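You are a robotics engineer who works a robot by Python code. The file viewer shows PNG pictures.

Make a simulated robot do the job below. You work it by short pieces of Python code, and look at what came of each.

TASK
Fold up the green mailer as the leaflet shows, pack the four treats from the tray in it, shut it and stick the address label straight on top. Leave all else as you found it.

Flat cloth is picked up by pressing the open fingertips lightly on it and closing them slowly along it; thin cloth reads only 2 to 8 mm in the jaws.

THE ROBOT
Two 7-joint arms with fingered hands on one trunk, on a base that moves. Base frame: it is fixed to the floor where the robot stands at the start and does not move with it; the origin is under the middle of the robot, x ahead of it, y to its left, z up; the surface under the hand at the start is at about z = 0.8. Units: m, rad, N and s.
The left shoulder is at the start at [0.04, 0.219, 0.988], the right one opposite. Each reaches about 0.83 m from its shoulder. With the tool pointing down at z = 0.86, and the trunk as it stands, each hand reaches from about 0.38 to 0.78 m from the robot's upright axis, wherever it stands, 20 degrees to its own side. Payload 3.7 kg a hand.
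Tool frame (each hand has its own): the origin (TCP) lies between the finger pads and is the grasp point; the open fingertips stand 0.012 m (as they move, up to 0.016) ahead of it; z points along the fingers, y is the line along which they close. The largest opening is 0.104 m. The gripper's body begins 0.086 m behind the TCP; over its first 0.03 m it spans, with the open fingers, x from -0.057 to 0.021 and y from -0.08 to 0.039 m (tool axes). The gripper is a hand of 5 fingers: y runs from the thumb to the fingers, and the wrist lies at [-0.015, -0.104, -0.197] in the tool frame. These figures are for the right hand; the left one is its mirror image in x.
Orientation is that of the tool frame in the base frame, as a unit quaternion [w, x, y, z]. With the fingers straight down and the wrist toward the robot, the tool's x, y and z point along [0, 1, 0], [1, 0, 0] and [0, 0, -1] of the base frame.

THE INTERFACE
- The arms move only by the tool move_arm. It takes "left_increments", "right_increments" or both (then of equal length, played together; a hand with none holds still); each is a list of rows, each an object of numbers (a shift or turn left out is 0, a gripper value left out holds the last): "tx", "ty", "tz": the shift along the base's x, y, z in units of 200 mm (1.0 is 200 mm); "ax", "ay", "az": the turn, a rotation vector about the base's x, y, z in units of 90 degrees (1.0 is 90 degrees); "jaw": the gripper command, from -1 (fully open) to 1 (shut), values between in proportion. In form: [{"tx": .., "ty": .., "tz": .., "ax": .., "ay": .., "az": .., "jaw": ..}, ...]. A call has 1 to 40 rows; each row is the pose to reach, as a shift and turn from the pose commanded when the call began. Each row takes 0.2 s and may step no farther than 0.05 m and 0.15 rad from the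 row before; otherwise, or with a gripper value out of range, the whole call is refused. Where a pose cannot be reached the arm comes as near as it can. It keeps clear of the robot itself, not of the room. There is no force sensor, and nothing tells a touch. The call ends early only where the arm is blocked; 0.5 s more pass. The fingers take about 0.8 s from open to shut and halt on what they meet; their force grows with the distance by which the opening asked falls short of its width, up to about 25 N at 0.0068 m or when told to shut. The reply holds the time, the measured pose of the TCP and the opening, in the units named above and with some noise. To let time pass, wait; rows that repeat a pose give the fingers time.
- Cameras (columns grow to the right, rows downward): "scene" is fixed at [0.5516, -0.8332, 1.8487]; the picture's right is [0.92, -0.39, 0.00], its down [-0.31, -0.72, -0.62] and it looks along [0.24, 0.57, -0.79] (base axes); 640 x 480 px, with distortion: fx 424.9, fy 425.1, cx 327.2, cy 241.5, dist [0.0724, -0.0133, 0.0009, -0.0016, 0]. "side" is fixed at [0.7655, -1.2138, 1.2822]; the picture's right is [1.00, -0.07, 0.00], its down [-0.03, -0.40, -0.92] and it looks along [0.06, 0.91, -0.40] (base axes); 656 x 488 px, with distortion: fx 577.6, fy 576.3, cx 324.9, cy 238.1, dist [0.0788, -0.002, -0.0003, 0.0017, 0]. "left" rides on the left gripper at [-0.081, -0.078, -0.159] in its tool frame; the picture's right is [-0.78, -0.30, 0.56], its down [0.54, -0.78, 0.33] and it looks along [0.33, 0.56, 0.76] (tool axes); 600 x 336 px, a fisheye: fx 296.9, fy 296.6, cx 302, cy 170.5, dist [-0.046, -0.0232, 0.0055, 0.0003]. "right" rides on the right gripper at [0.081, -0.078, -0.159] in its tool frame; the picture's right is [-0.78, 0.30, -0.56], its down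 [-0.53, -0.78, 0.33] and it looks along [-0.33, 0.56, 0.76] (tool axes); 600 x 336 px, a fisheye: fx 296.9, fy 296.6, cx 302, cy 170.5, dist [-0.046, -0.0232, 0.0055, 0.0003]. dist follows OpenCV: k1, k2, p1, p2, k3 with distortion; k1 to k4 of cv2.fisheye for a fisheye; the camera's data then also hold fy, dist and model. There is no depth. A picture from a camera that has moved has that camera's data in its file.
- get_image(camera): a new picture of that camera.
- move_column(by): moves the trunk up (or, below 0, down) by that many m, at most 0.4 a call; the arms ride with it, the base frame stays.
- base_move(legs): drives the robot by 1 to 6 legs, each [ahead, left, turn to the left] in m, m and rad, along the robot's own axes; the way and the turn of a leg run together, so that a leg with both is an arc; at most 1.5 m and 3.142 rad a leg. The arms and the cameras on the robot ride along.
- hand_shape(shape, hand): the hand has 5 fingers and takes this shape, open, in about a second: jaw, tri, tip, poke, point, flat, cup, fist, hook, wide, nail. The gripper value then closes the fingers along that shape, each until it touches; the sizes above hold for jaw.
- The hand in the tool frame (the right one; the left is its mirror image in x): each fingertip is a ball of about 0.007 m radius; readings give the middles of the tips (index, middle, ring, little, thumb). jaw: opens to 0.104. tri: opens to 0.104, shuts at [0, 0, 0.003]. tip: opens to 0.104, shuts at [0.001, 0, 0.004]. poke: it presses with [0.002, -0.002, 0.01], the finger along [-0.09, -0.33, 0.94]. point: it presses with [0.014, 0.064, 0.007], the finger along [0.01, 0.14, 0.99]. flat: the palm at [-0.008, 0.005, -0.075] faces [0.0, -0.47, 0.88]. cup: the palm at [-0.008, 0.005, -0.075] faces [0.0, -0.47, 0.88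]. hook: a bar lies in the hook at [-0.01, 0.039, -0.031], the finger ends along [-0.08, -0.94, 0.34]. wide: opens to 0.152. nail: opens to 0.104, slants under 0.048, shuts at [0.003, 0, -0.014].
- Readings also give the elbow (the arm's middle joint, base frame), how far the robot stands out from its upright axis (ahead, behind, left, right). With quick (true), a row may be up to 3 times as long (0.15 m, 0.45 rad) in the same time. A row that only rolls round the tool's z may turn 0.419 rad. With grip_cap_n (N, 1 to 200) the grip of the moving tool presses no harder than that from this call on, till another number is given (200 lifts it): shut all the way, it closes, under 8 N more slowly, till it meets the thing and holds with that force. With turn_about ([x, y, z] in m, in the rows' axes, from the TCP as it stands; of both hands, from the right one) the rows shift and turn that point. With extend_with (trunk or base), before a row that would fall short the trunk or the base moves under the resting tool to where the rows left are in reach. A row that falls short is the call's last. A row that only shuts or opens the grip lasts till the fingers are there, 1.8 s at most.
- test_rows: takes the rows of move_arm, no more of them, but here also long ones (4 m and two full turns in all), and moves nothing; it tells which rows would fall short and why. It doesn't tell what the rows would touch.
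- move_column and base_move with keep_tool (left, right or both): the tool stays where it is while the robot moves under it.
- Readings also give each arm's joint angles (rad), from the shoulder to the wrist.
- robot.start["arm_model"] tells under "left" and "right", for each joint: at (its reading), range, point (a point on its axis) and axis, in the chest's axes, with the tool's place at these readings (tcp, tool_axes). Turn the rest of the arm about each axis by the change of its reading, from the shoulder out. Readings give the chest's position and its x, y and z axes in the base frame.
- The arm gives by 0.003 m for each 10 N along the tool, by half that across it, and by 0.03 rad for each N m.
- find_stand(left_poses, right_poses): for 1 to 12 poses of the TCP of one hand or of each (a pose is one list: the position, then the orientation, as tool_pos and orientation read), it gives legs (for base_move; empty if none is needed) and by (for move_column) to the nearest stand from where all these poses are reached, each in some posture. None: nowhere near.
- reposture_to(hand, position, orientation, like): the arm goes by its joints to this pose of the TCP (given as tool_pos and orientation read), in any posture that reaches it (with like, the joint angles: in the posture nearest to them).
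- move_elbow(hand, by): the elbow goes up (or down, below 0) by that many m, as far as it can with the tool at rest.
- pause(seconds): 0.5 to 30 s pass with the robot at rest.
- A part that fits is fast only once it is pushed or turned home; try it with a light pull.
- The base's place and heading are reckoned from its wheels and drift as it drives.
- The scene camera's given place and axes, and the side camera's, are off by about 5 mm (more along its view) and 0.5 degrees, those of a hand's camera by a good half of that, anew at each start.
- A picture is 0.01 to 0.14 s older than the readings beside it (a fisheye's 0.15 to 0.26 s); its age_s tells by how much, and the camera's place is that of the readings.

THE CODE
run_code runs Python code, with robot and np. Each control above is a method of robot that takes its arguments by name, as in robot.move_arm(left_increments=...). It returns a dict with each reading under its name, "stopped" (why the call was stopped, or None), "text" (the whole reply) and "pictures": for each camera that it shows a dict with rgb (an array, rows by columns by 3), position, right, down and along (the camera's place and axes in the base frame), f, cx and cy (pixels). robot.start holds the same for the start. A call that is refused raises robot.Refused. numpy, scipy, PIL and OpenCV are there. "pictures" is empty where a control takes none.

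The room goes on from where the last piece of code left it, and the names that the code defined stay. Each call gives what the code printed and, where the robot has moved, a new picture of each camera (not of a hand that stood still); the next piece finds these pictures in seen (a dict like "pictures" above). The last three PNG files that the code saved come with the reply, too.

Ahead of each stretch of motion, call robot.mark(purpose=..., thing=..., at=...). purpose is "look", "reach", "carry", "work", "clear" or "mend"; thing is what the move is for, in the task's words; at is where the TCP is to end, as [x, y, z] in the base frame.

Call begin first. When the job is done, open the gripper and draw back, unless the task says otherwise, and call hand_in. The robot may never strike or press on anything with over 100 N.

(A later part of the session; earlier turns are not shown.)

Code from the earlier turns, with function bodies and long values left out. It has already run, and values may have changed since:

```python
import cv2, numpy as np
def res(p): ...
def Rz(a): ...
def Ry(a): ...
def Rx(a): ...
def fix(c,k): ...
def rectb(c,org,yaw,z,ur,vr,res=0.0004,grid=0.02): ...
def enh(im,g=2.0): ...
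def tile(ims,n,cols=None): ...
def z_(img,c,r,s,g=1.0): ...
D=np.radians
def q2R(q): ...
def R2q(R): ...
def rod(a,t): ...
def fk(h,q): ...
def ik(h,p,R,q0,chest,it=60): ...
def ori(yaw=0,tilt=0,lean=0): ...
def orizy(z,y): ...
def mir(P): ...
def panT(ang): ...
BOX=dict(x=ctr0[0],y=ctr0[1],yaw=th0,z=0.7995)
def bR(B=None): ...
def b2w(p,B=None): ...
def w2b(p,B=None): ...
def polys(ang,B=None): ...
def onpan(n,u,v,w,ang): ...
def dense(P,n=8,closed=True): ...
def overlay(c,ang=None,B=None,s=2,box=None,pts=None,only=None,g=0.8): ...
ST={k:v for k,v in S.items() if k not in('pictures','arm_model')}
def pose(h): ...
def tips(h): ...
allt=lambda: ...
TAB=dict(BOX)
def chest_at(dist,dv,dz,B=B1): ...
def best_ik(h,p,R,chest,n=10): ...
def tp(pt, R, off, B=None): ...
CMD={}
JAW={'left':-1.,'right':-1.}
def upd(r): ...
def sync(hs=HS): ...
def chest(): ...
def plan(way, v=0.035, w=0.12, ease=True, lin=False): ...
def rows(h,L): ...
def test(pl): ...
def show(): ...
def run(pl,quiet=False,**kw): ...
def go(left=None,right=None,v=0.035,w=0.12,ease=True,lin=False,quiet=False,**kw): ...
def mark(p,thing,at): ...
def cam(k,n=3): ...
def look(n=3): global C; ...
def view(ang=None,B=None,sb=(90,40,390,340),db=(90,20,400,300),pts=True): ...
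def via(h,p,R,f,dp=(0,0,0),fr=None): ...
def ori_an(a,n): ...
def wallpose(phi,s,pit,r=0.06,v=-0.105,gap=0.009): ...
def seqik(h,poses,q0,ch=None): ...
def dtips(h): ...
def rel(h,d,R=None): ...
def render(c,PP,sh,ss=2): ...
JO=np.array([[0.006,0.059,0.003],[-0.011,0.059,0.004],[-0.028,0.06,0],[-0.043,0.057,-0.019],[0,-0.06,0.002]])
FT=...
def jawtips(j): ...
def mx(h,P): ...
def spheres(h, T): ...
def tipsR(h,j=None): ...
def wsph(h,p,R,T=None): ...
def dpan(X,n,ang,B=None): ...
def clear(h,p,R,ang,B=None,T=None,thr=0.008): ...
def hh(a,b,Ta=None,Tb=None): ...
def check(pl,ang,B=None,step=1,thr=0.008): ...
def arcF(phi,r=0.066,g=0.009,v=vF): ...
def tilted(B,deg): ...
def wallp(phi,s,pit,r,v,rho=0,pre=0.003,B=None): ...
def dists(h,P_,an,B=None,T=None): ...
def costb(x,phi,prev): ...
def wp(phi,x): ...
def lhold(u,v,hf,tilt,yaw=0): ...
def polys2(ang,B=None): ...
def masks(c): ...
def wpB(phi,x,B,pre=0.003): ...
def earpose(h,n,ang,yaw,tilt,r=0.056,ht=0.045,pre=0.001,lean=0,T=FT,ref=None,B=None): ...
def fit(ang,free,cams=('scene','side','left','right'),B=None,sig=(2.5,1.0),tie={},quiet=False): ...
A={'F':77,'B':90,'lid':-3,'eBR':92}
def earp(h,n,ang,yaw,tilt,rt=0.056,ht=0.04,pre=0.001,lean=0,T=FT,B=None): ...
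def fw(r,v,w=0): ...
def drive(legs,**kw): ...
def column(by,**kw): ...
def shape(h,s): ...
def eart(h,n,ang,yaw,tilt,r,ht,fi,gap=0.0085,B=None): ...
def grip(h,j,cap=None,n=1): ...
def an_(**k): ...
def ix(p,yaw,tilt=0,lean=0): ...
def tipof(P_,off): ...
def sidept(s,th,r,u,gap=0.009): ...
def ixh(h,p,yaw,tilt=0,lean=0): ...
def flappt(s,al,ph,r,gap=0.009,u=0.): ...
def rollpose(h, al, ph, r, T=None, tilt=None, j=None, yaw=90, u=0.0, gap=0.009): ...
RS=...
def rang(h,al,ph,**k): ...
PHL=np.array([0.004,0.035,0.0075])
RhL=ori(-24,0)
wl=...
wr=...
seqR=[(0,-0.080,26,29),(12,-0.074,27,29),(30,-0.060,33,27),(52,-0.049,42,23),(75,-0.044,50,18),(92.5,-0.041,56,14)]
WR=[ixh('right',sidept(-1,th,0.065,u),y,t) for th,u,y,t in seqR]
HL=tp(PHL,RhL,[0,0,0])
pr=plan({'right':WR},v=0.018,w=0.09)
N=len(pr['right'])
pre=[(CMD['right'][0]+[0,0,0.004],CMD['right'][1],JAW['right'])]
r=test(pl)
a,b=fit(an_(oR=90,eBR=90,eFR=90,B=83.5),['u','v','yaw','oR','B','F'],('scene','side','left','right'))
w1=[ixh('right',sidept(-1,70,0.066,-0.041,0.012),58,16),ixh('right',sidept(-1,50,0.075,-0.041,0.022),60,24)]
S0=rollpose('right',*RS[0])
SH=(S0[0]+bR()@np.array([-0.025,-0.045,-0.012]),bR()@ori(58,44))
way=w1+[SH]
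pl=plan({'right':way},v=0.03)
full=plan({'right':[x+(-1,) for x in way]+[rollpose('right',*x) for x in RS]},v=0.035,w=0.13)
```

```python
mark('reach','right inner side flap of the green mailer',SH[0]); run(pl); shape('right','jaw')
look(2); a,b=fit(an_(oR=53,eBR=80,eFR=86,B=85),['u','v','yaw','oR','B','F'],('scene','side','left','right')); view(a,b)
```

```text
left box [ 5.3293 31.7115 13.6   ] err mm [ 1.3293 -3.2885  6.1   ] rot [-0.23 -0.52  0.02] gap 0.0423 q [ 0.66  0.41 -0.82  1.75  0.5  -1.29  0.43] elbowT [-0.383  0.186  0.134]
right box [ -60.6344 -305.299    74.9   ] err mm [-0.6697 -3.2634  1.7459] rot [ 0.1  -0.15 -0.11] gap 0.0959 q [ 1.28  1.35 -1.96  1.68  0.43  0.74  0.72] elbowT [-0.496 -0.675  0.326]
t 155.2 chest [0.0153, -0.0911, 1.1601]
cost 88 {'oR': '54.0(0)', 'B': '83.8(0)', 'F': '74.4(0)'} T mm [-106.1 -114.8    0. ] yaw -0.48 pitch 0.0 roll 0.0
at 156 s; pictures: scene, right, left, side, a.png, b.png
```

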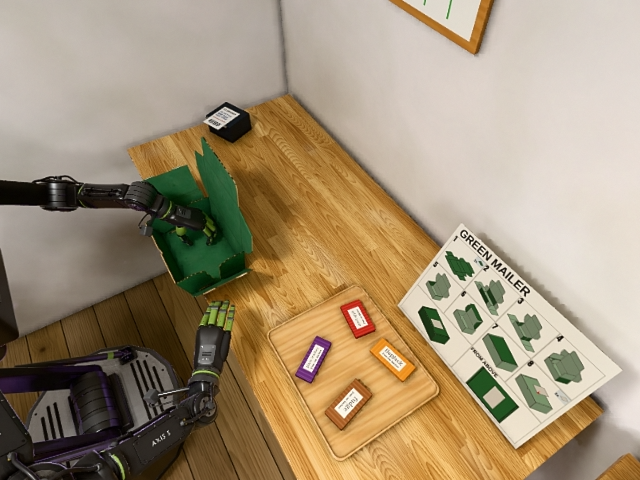

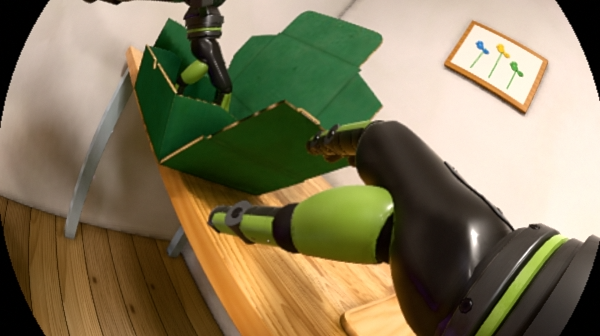

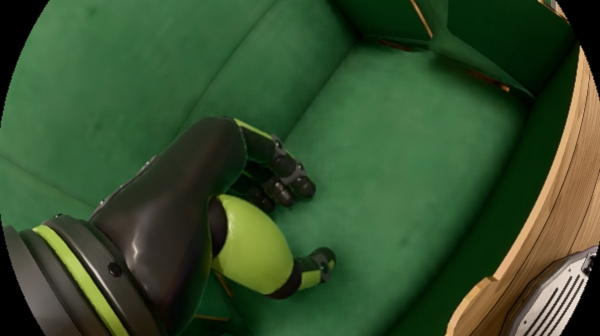

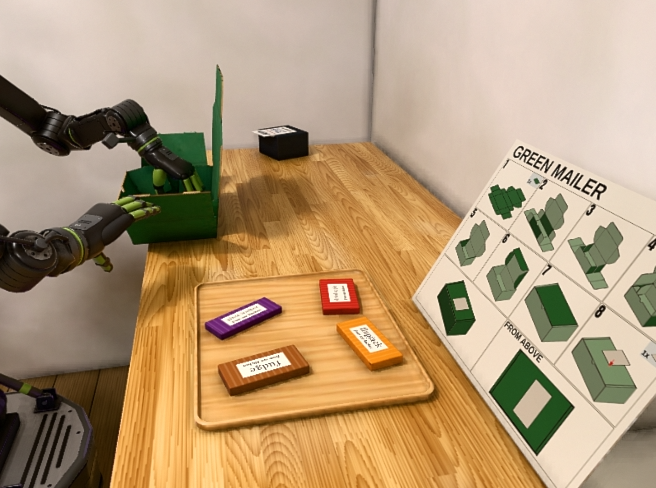

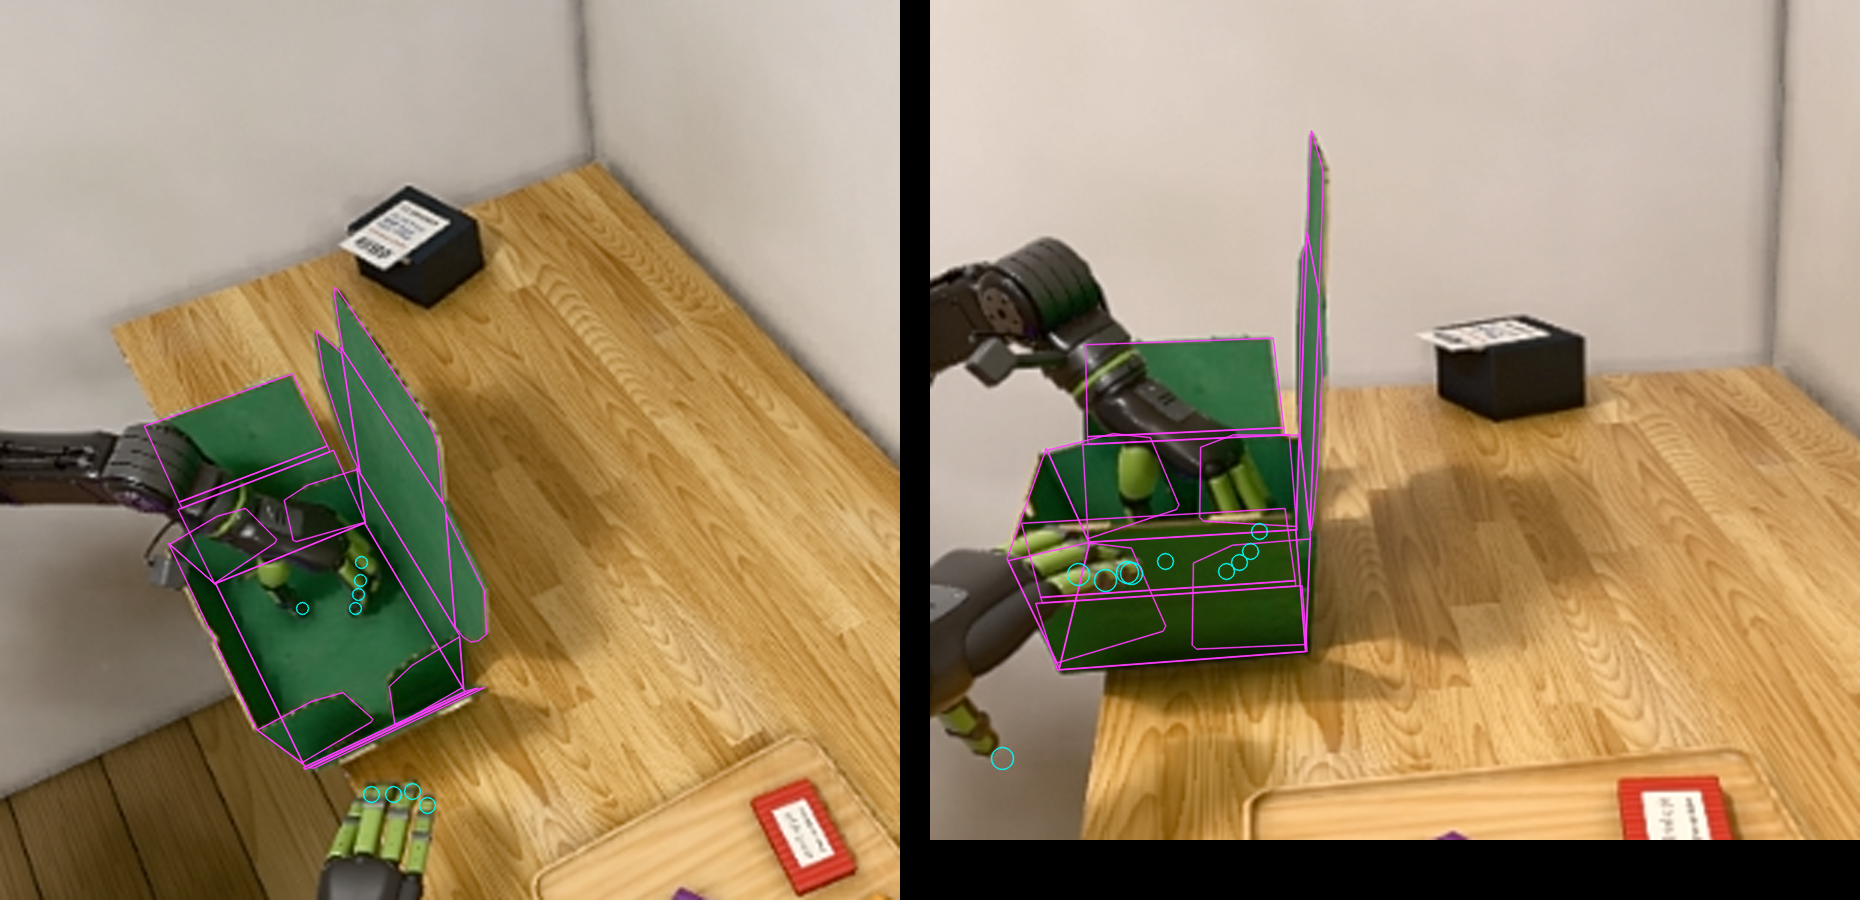

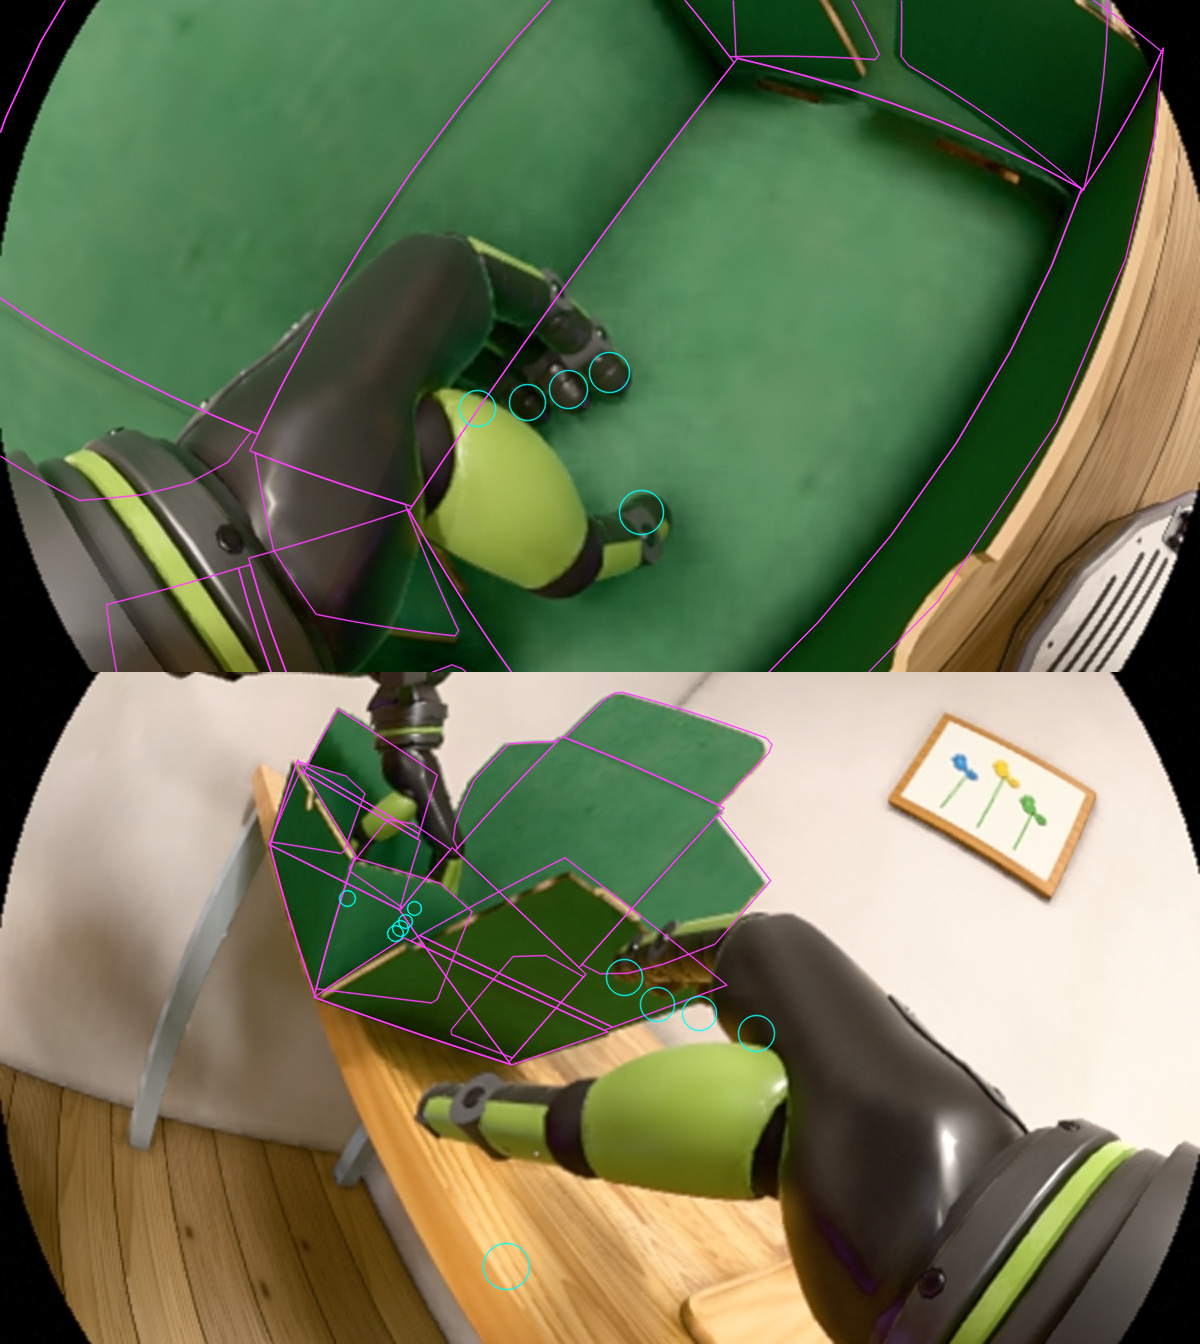

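```python
BOX.update(b); BOX['yaw']=TAB['yaw']+D(-0.7); A.update(oR=52,B=84,F=73.5,eBR=84,eFR=86)
RS[0]=(50,0,0.064,None,52,-0.55,66,-0.02,0.013)
def off(P_,d): return (P_[0]+bR()@np.array(d,float),)+tuple(P_[1:])
cor=[0,0.002,-0.001]
W=[off(rollpose('right',*x),cor) for x in RS]
pl=plan({'right':W[:6]},v=0.024,w=0.1); r=test(pl)
if 'every row' in r['text']:
    mark('work','right inner side flap of the green mailer',W[5][0]); run(pl,grip_cap_n=200)
    look(2); view(rang('right',90,120,eBR=90,eFR=90,F=80)); print((w2b(tips('right'))*1000).round(0))
```

```text
TEST 18 rows: every row is in reach
right fingertips at the last pose, as now bent (base frame): [[0.503, -0.022, 0.869], [0.52, -0.019, 0.867], [0.537, -0.013, 0.874], [0.554, -0.021, 0.891], [0.516, -0.133, 0.849]]
left box [ 1.6126 31.4482 13.2   ] err mm [-2.3204 -3.3099  5.7   ] rot [ 0.02 -0.51  0.09] gap 0.0437 q [ 0.65  0.41 -0.82  1.74  0.5  -1.28  0.44] elbowT [-0.384  0.185  0.135]
right box [ -8.5598 -97.346   89.2   ] err mm [-0.0598  0.0427 30.436 ] rot [ 4.47 -0.71  0.25] gap 0.0586 q [ 1.75  0.54 -2.25  1.42 -0.18  0.66  1.53] elbowT [-0.298 -0.521  0.4  ]
t 160.2 chest [0.0098, -0.0929, 1.1637]
[[ -15.  -57.   96.]
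 [   1.  -59.   96.]
 [  19.  -66.   97.]
 [  33.  -67.  109.]
 [  -8. -130.   79.]]
at 160 s; pictures: scene, right, left, side, a.png, b.png
```

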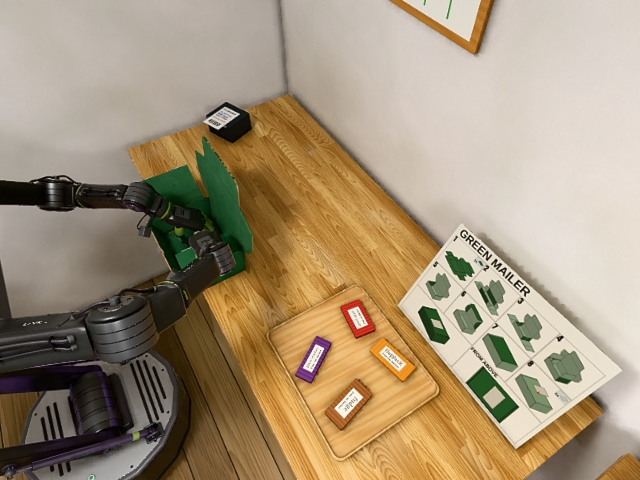

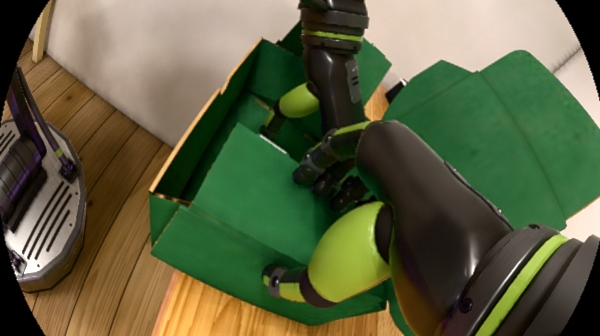

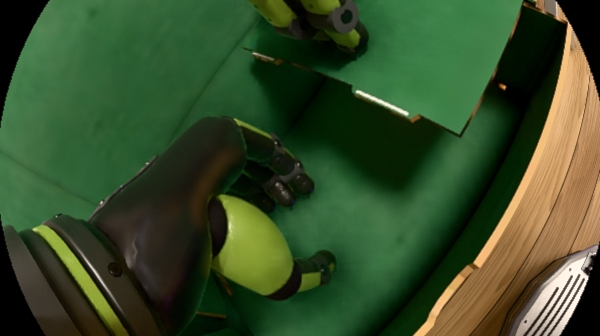

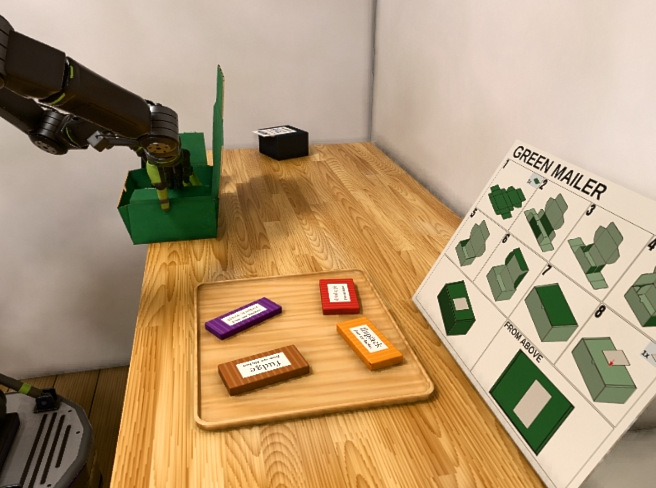

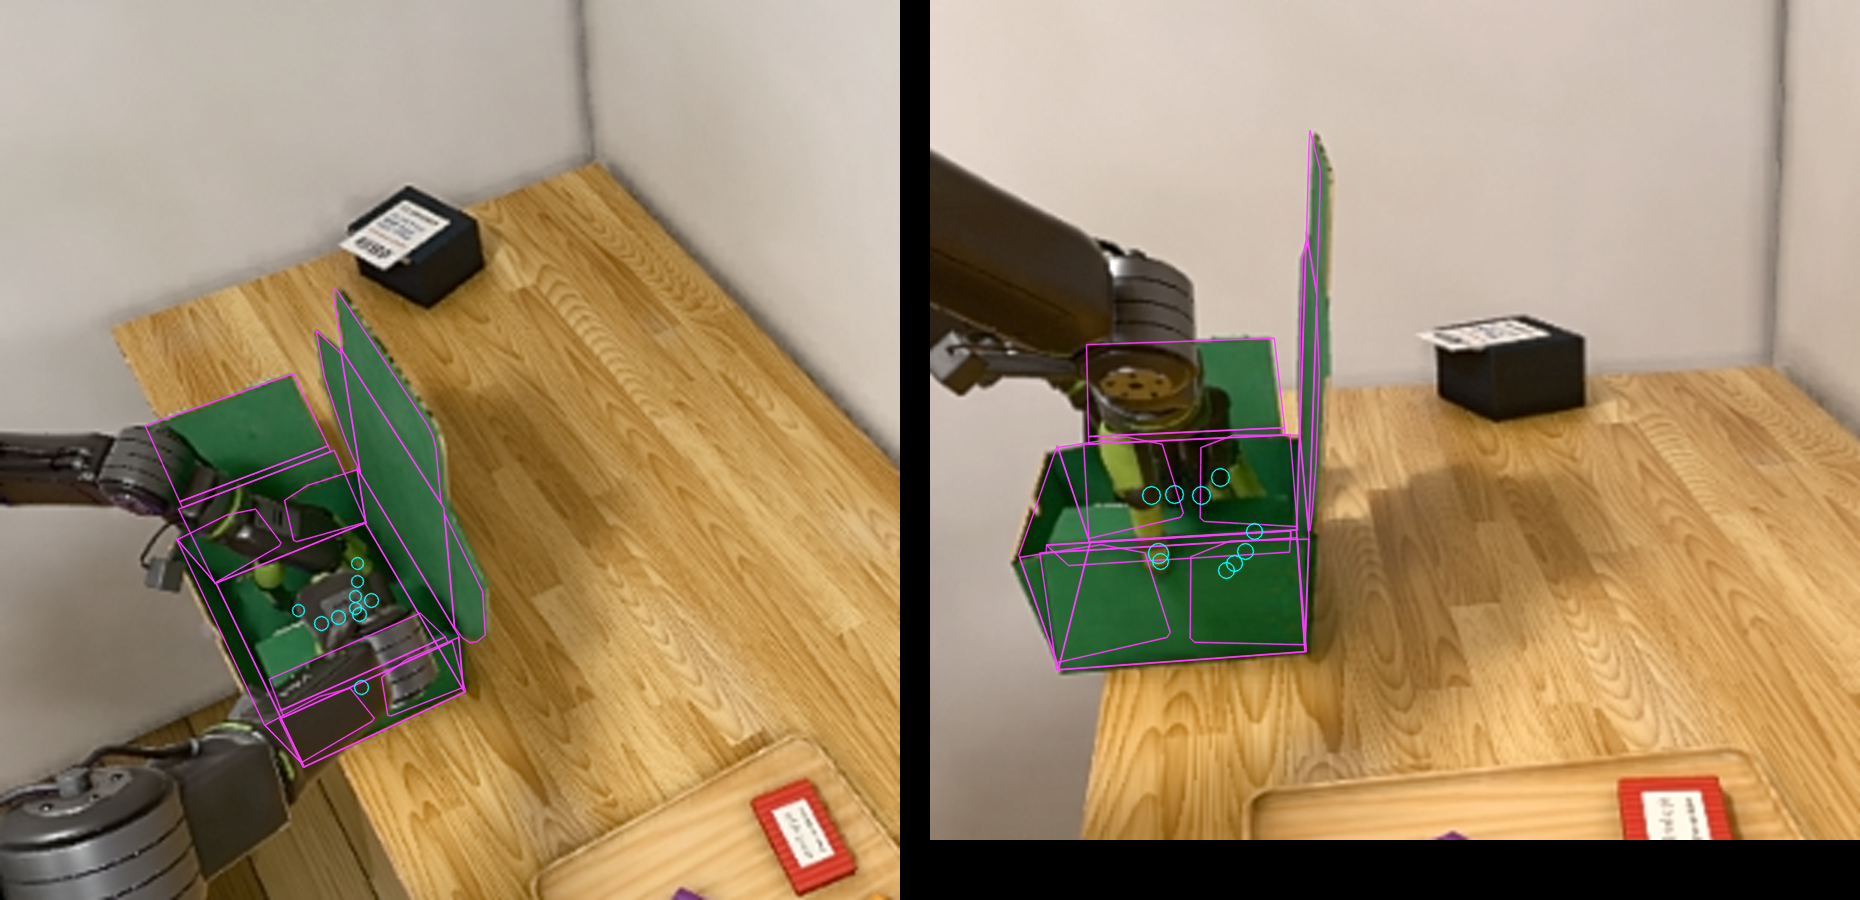

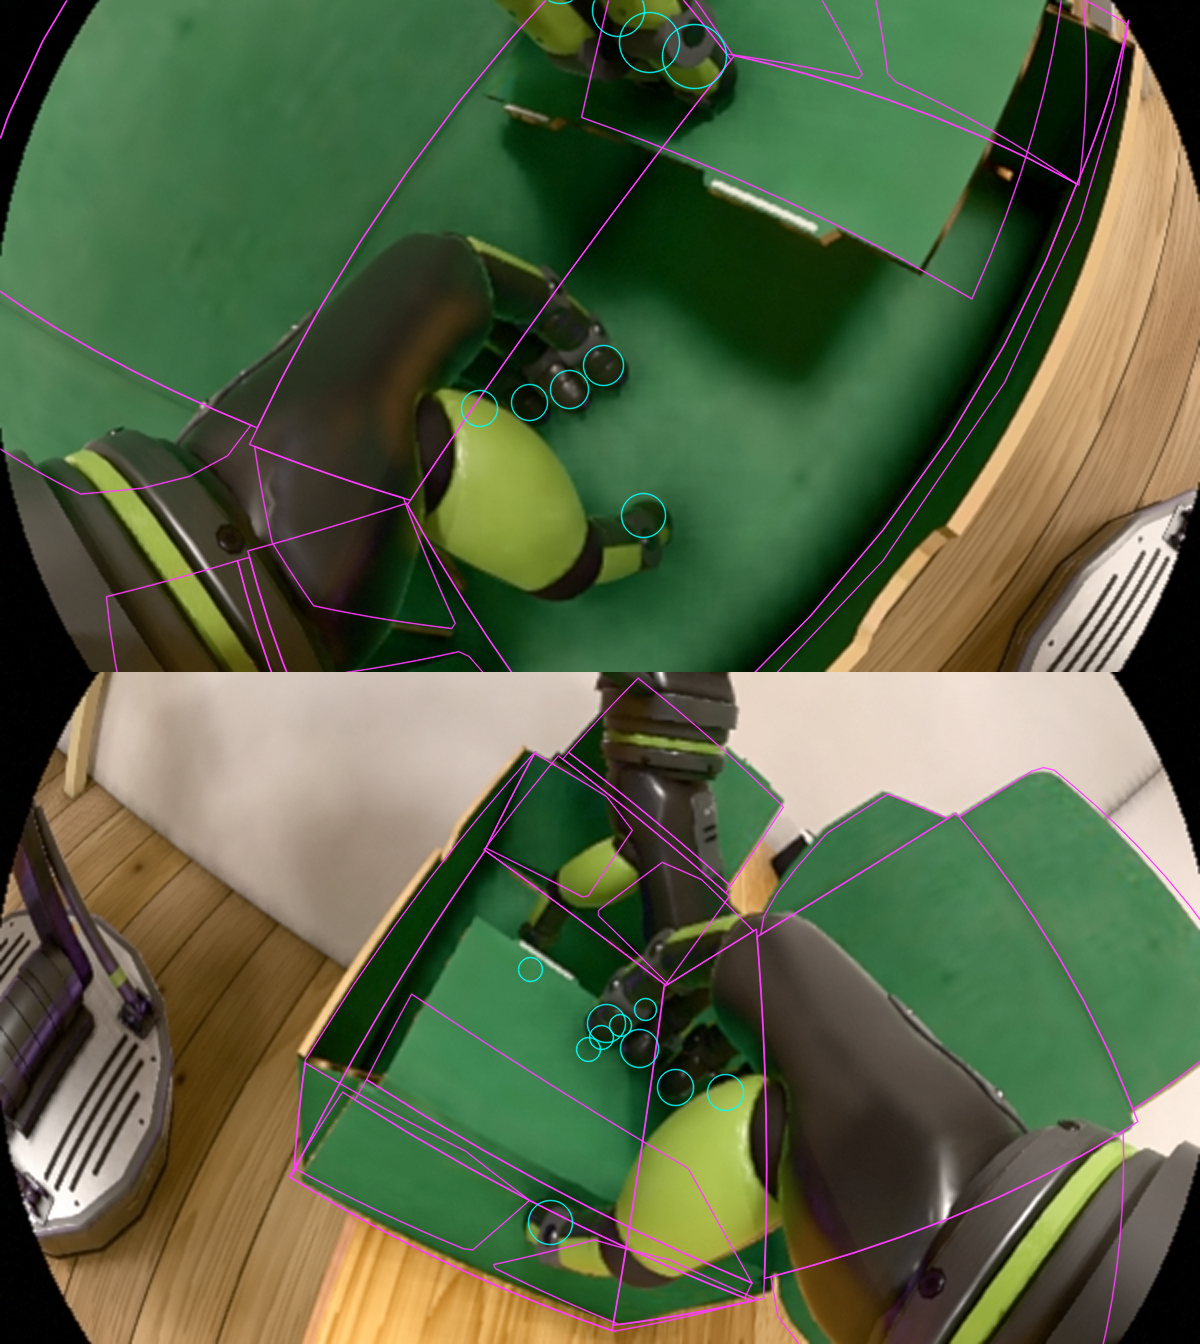

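```python
CJ={k:dict(v) for k,v in C.items()}; STJ=dict(ST)
p,R=pose('right')
mark('mend','right inner side flap of the green mailer: ease the pressure',p)
go(right=[(p+[0,0,0.001],R)],v=0.02)
look(2); print((w2b(tips('right'))*1000).round(0))
a,b=fit(rang('right',95,85,eBR=100,eFR=100,F=77),['u','v','yaw','oR','sR','iR','F','B'],('scene','side','left','right'))
tile([z_(CJ['right']['rgb'],(230,220),120,4,0.7),z_(C['right']['rgb'],(230,220),120,4,0.7)],'c.png'); view(a,b)
```

```text
left box [ 4.1569 31.6102 13.    ] err mm [ 0.2239 -3.1479  5.5   ] rot [-0.19 -0.37 -0.23] gap 0.0443 q [ 0.66  0.41 -0.82  1.74  0.5  -1.28  0.44] elbowT [-0.381  0.183  0.138]
right box [ -8.554  -98.0531  93.9   ] err mm [ 0.0057 -0.7071  3.7   ] rot [ 0.68 -0.06  0.11] gap 0.058 q [ 1.77  0.57 -2.24  1.46 -0.18  0.66  1.53] elbowT [-0.302 -0.524  0.402]
t 161.1 chest [0.0146, -0.0909, 1.1627]
[[ -16.  -62.   99.]
 [   2.  -61.   99.]
 [  19.  -67.  102.]
 [  33.  -68.  115.]
 [  -8. -133.   82.]]
cost 91 {'oR': '96.7(9)', 'sR': '42.5(35)', 'iR': '42.5(35)', 'F': '78.1(0)', 'B': '83.5(0)'} T mm [-106.3 -112.8    0. ] yaw -0.27 pitch 0.0 roll 0.0
at 161 s; pictures: scene, right, side, c.png, a.png, b.png
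```

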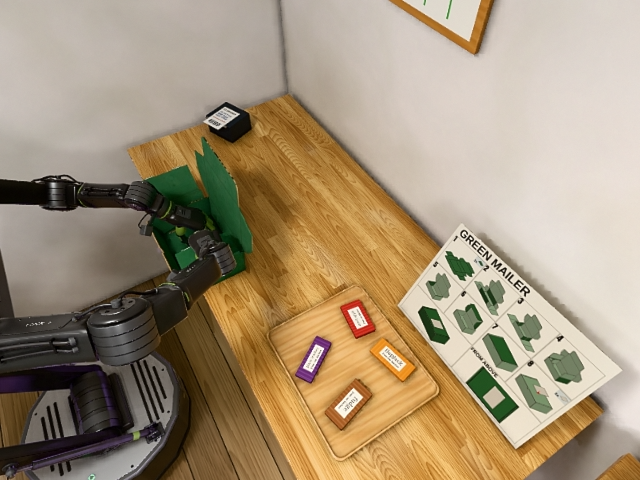

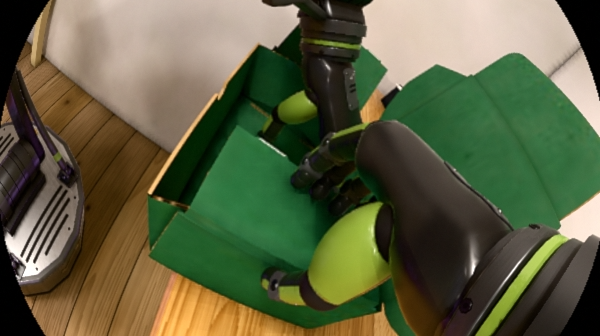

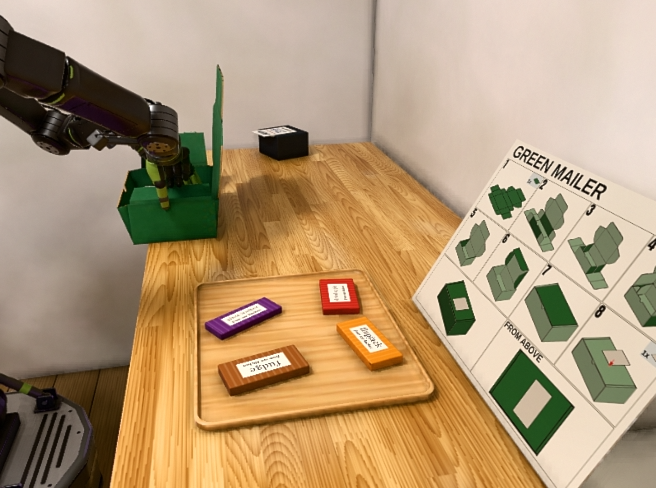

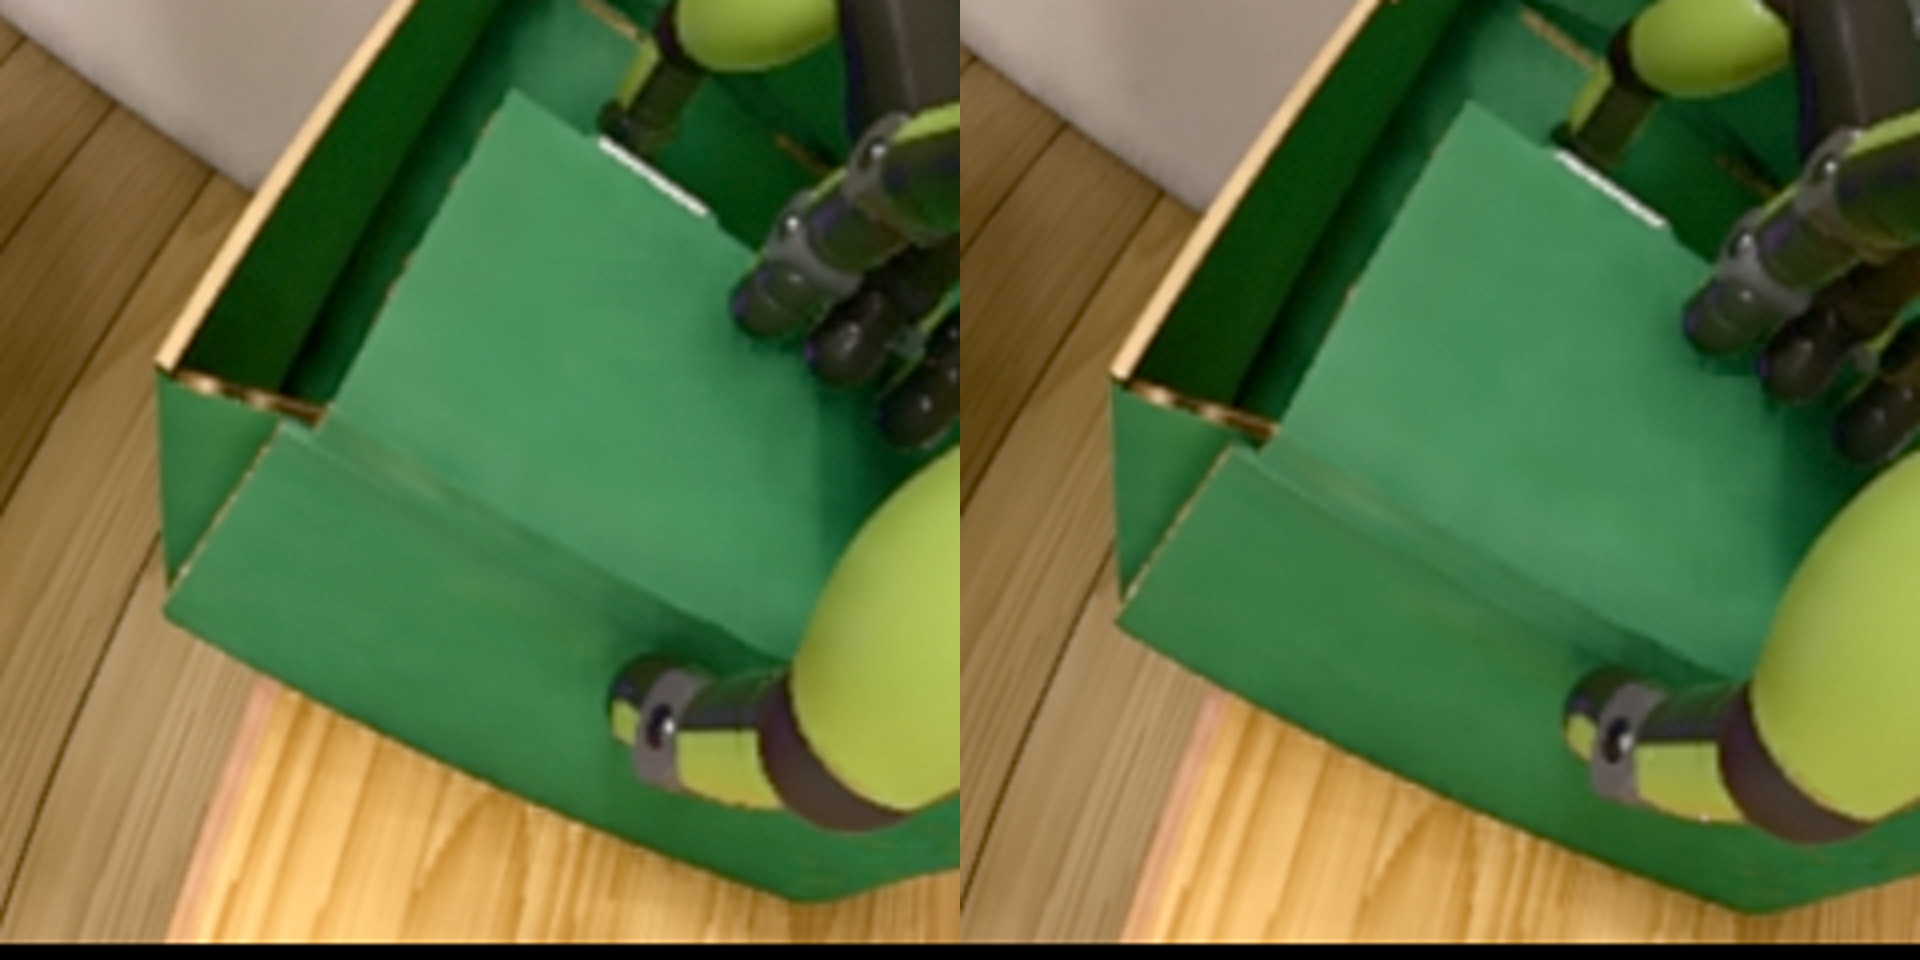

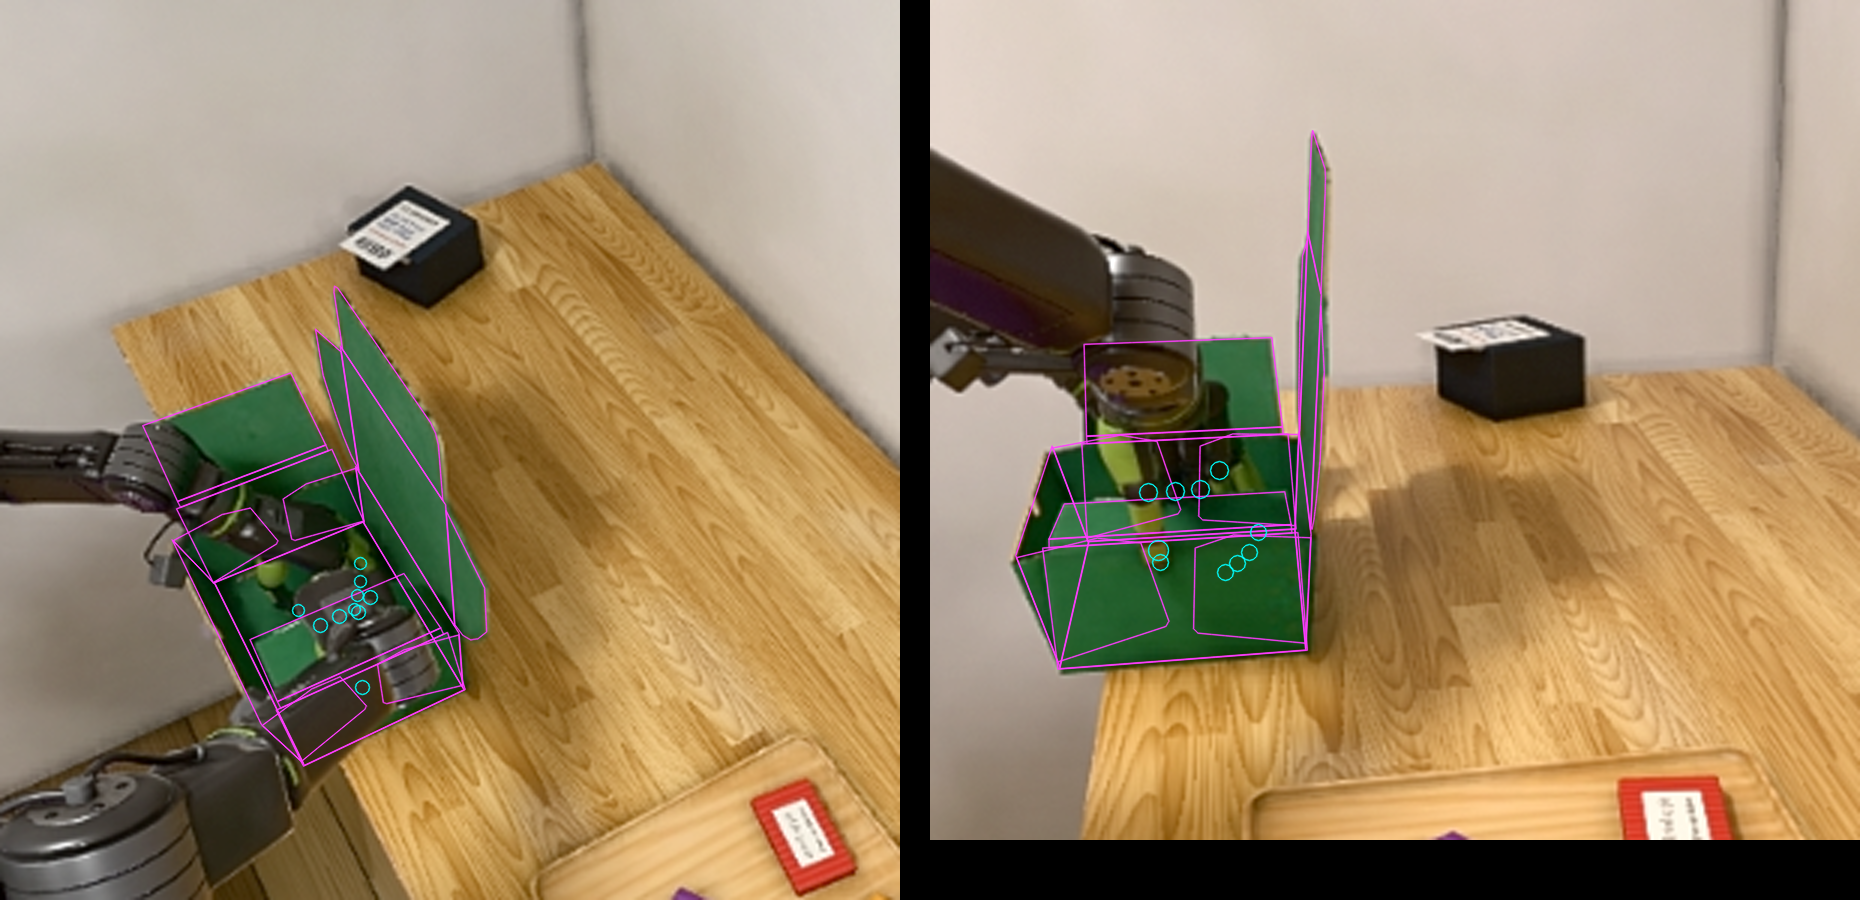

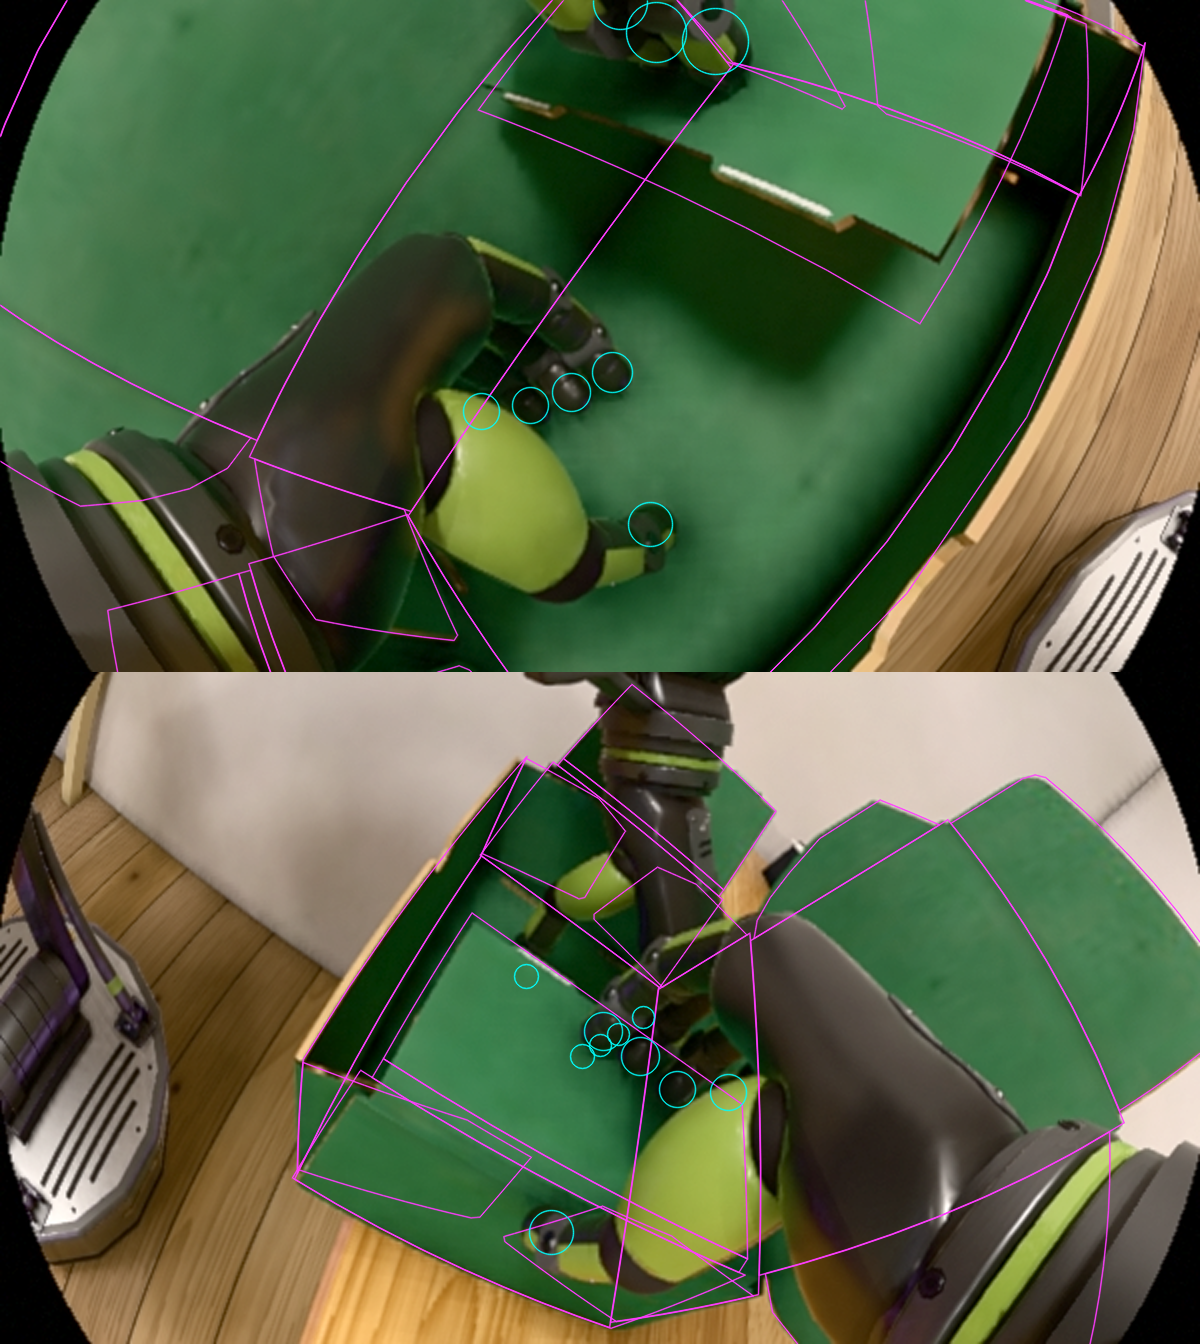

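```python
AJ=rang('right',91,86,eBR=92,eFR=110,F=77,B=84)
def strad(h,j,P,yaw,tilt=-8):
    JT=jawtips(j); return tp(P,ori(yaw,tilt),mx(h,(JT[0]+JT[1])/2))+(j,)
PS=np.array([-0.022,0.022,0.0085])
S1=strad('left',-1,PS,-22); S2=strad('left',-0.33,PS,-22)
print(w2b(S1[0]),w2b(S2[0]))
print(clear('left',S1[0],S1[1],AJ,None,jawtips(-1),0.02),clear('left',S2[0],S2[1],dict(AJ,F=89),None,jawtips(-0.33),0.02))
HLc=CMD['left']
wl=[(HLc[0]+[0,0,0.035],HLc[1],0.0),(b2w([-0.020,0.04,0.098]),bR()@ori(-23,-3),-0.6),off(S1,[-0.002,0,0.088]),off(S1,[-0.002,0,0.045]),off(S1,[0,0,0.001])]
pl=plan({'left':wl},v=0.03); check(pl,AJ,thr=0.012); test(pl)
print(hh(S2,CMD['right'],jawtips(-0.33),jawtips(-0.16)),[hh(S2,w,jawtips(-0.33),jawtips(w[2])) for w in W[4:]])
```

```text
[-0.0767  0.0414  0.0202] [-0.0606  0.0349  0.0179]
['base-f1 -1', 'F-th -0', 'table-f1 2'] ['base-f1 -1', 'F-th -6', 'table-f1 2']
0 palm/f1 54  l:['base-f1 10']
1 palm/f1 52  l:[]
2 f0/f2 53  l:[]
3 f0/f1 53  l:[]
4 f0/f1 50  l:[]
5 f0/f0 56  l:[]
6 f0/f0 56  l:[]
7 f0/f0 59  l:[]
8 f0/f0 64  l:['F-th 6']
9 f0/f0 68  l:['base-f1 0', 'F-th 0', 'table-f1 3']
TEST 10 rows: every row is in reach
left fingertips at the last pose, as now bent (base frame): [[0.457, 0.035, 0.816], [0.462, 0.051, 0.816], [0.469, 0.066, 0.819], [0.476, 0.079, 0.831], [0.404, 0.053, 0.824]]
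palm/f0 57 ['palm/f0 54', 'f0/f1 51', 'f0/f1 55', 'f0/f1 67', 'f0/f1 76']
at 161 s; pictures: scene, side
```

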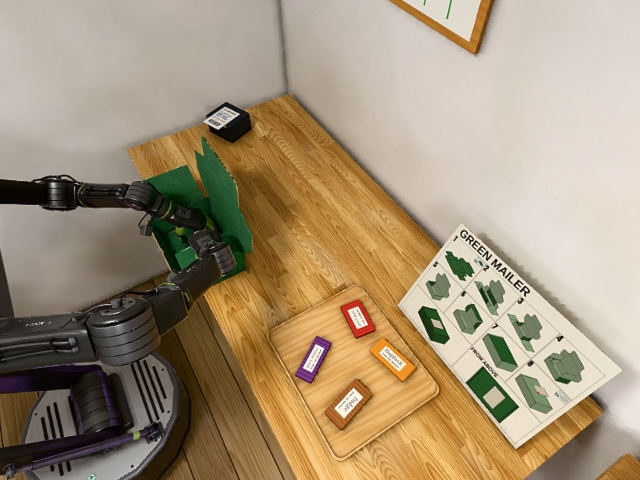

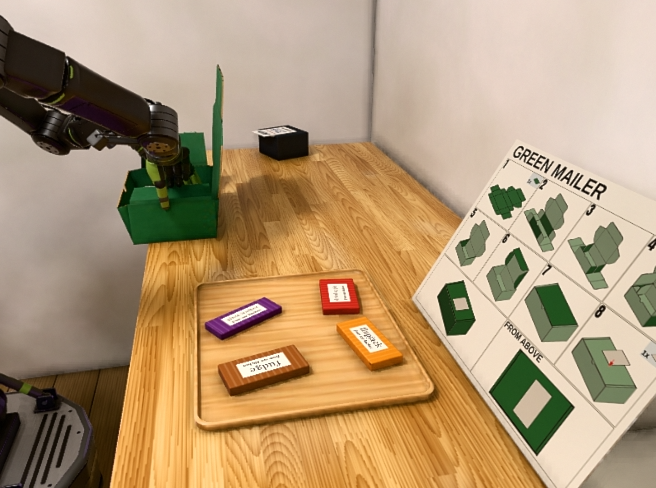

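```python
wl[-1]=off(S1,[-0.001,0,0.015])
pl=plan({'left':wl},v=0.03)
mark('mend','front wall of the green mailer: hold it upright',S1[0]); run(pl)
look(2); a,b=fit(AJ,['u','v','yaw','F','B'],('scene','side','right')); view(a,b); print((w2b(tips('left'))*1000).round(0))
tile([z_(C['right']['rgb'],(245,90),80,6,0.7),z_(C['side']['rgb'],(150,170),80,6,0.7)],'c.png')
```

```text
left box [-78.0783  39.8542  35.3   ] err mm [-0.422  -1.532   0.1228] rot [-0.04  0.02 -0.25] gap 0.0948 q [ 0.62  0.46 -0.83  2.01  0.54 -1.6   0.58] elbowT [-0.396  0.197  0.135]
right box [ -8.5807 -98.2513  93.8   ] err mm [-0.021  -0.9053  3.6   ] rot [ 0.23 -0.01 -0.  ] gap 0.0586 q [ 1.78  0.56 -2.25  1.47 -0.18  0.65  1.53] elbowT [-0.3   -0.525  0.405]
t 163.5 chest [0.016, -0.0898, 1.1629]
cost 78 {'F': '80.4(0)', 'B': '83.3(0)'} T mm [-107.  -113.2    0. ] yaw -0.39 pitch 0.0 roll 0.0
[[ -31.   14.   24.]
 [ -21.   28.   23.]
 [ -13.   43.   27.]
 [  -8.   58.   46.]
 [-133.   62.   42.]]
at 164 s; pictures: scene, left, side, a.png, b.png, c.png
```

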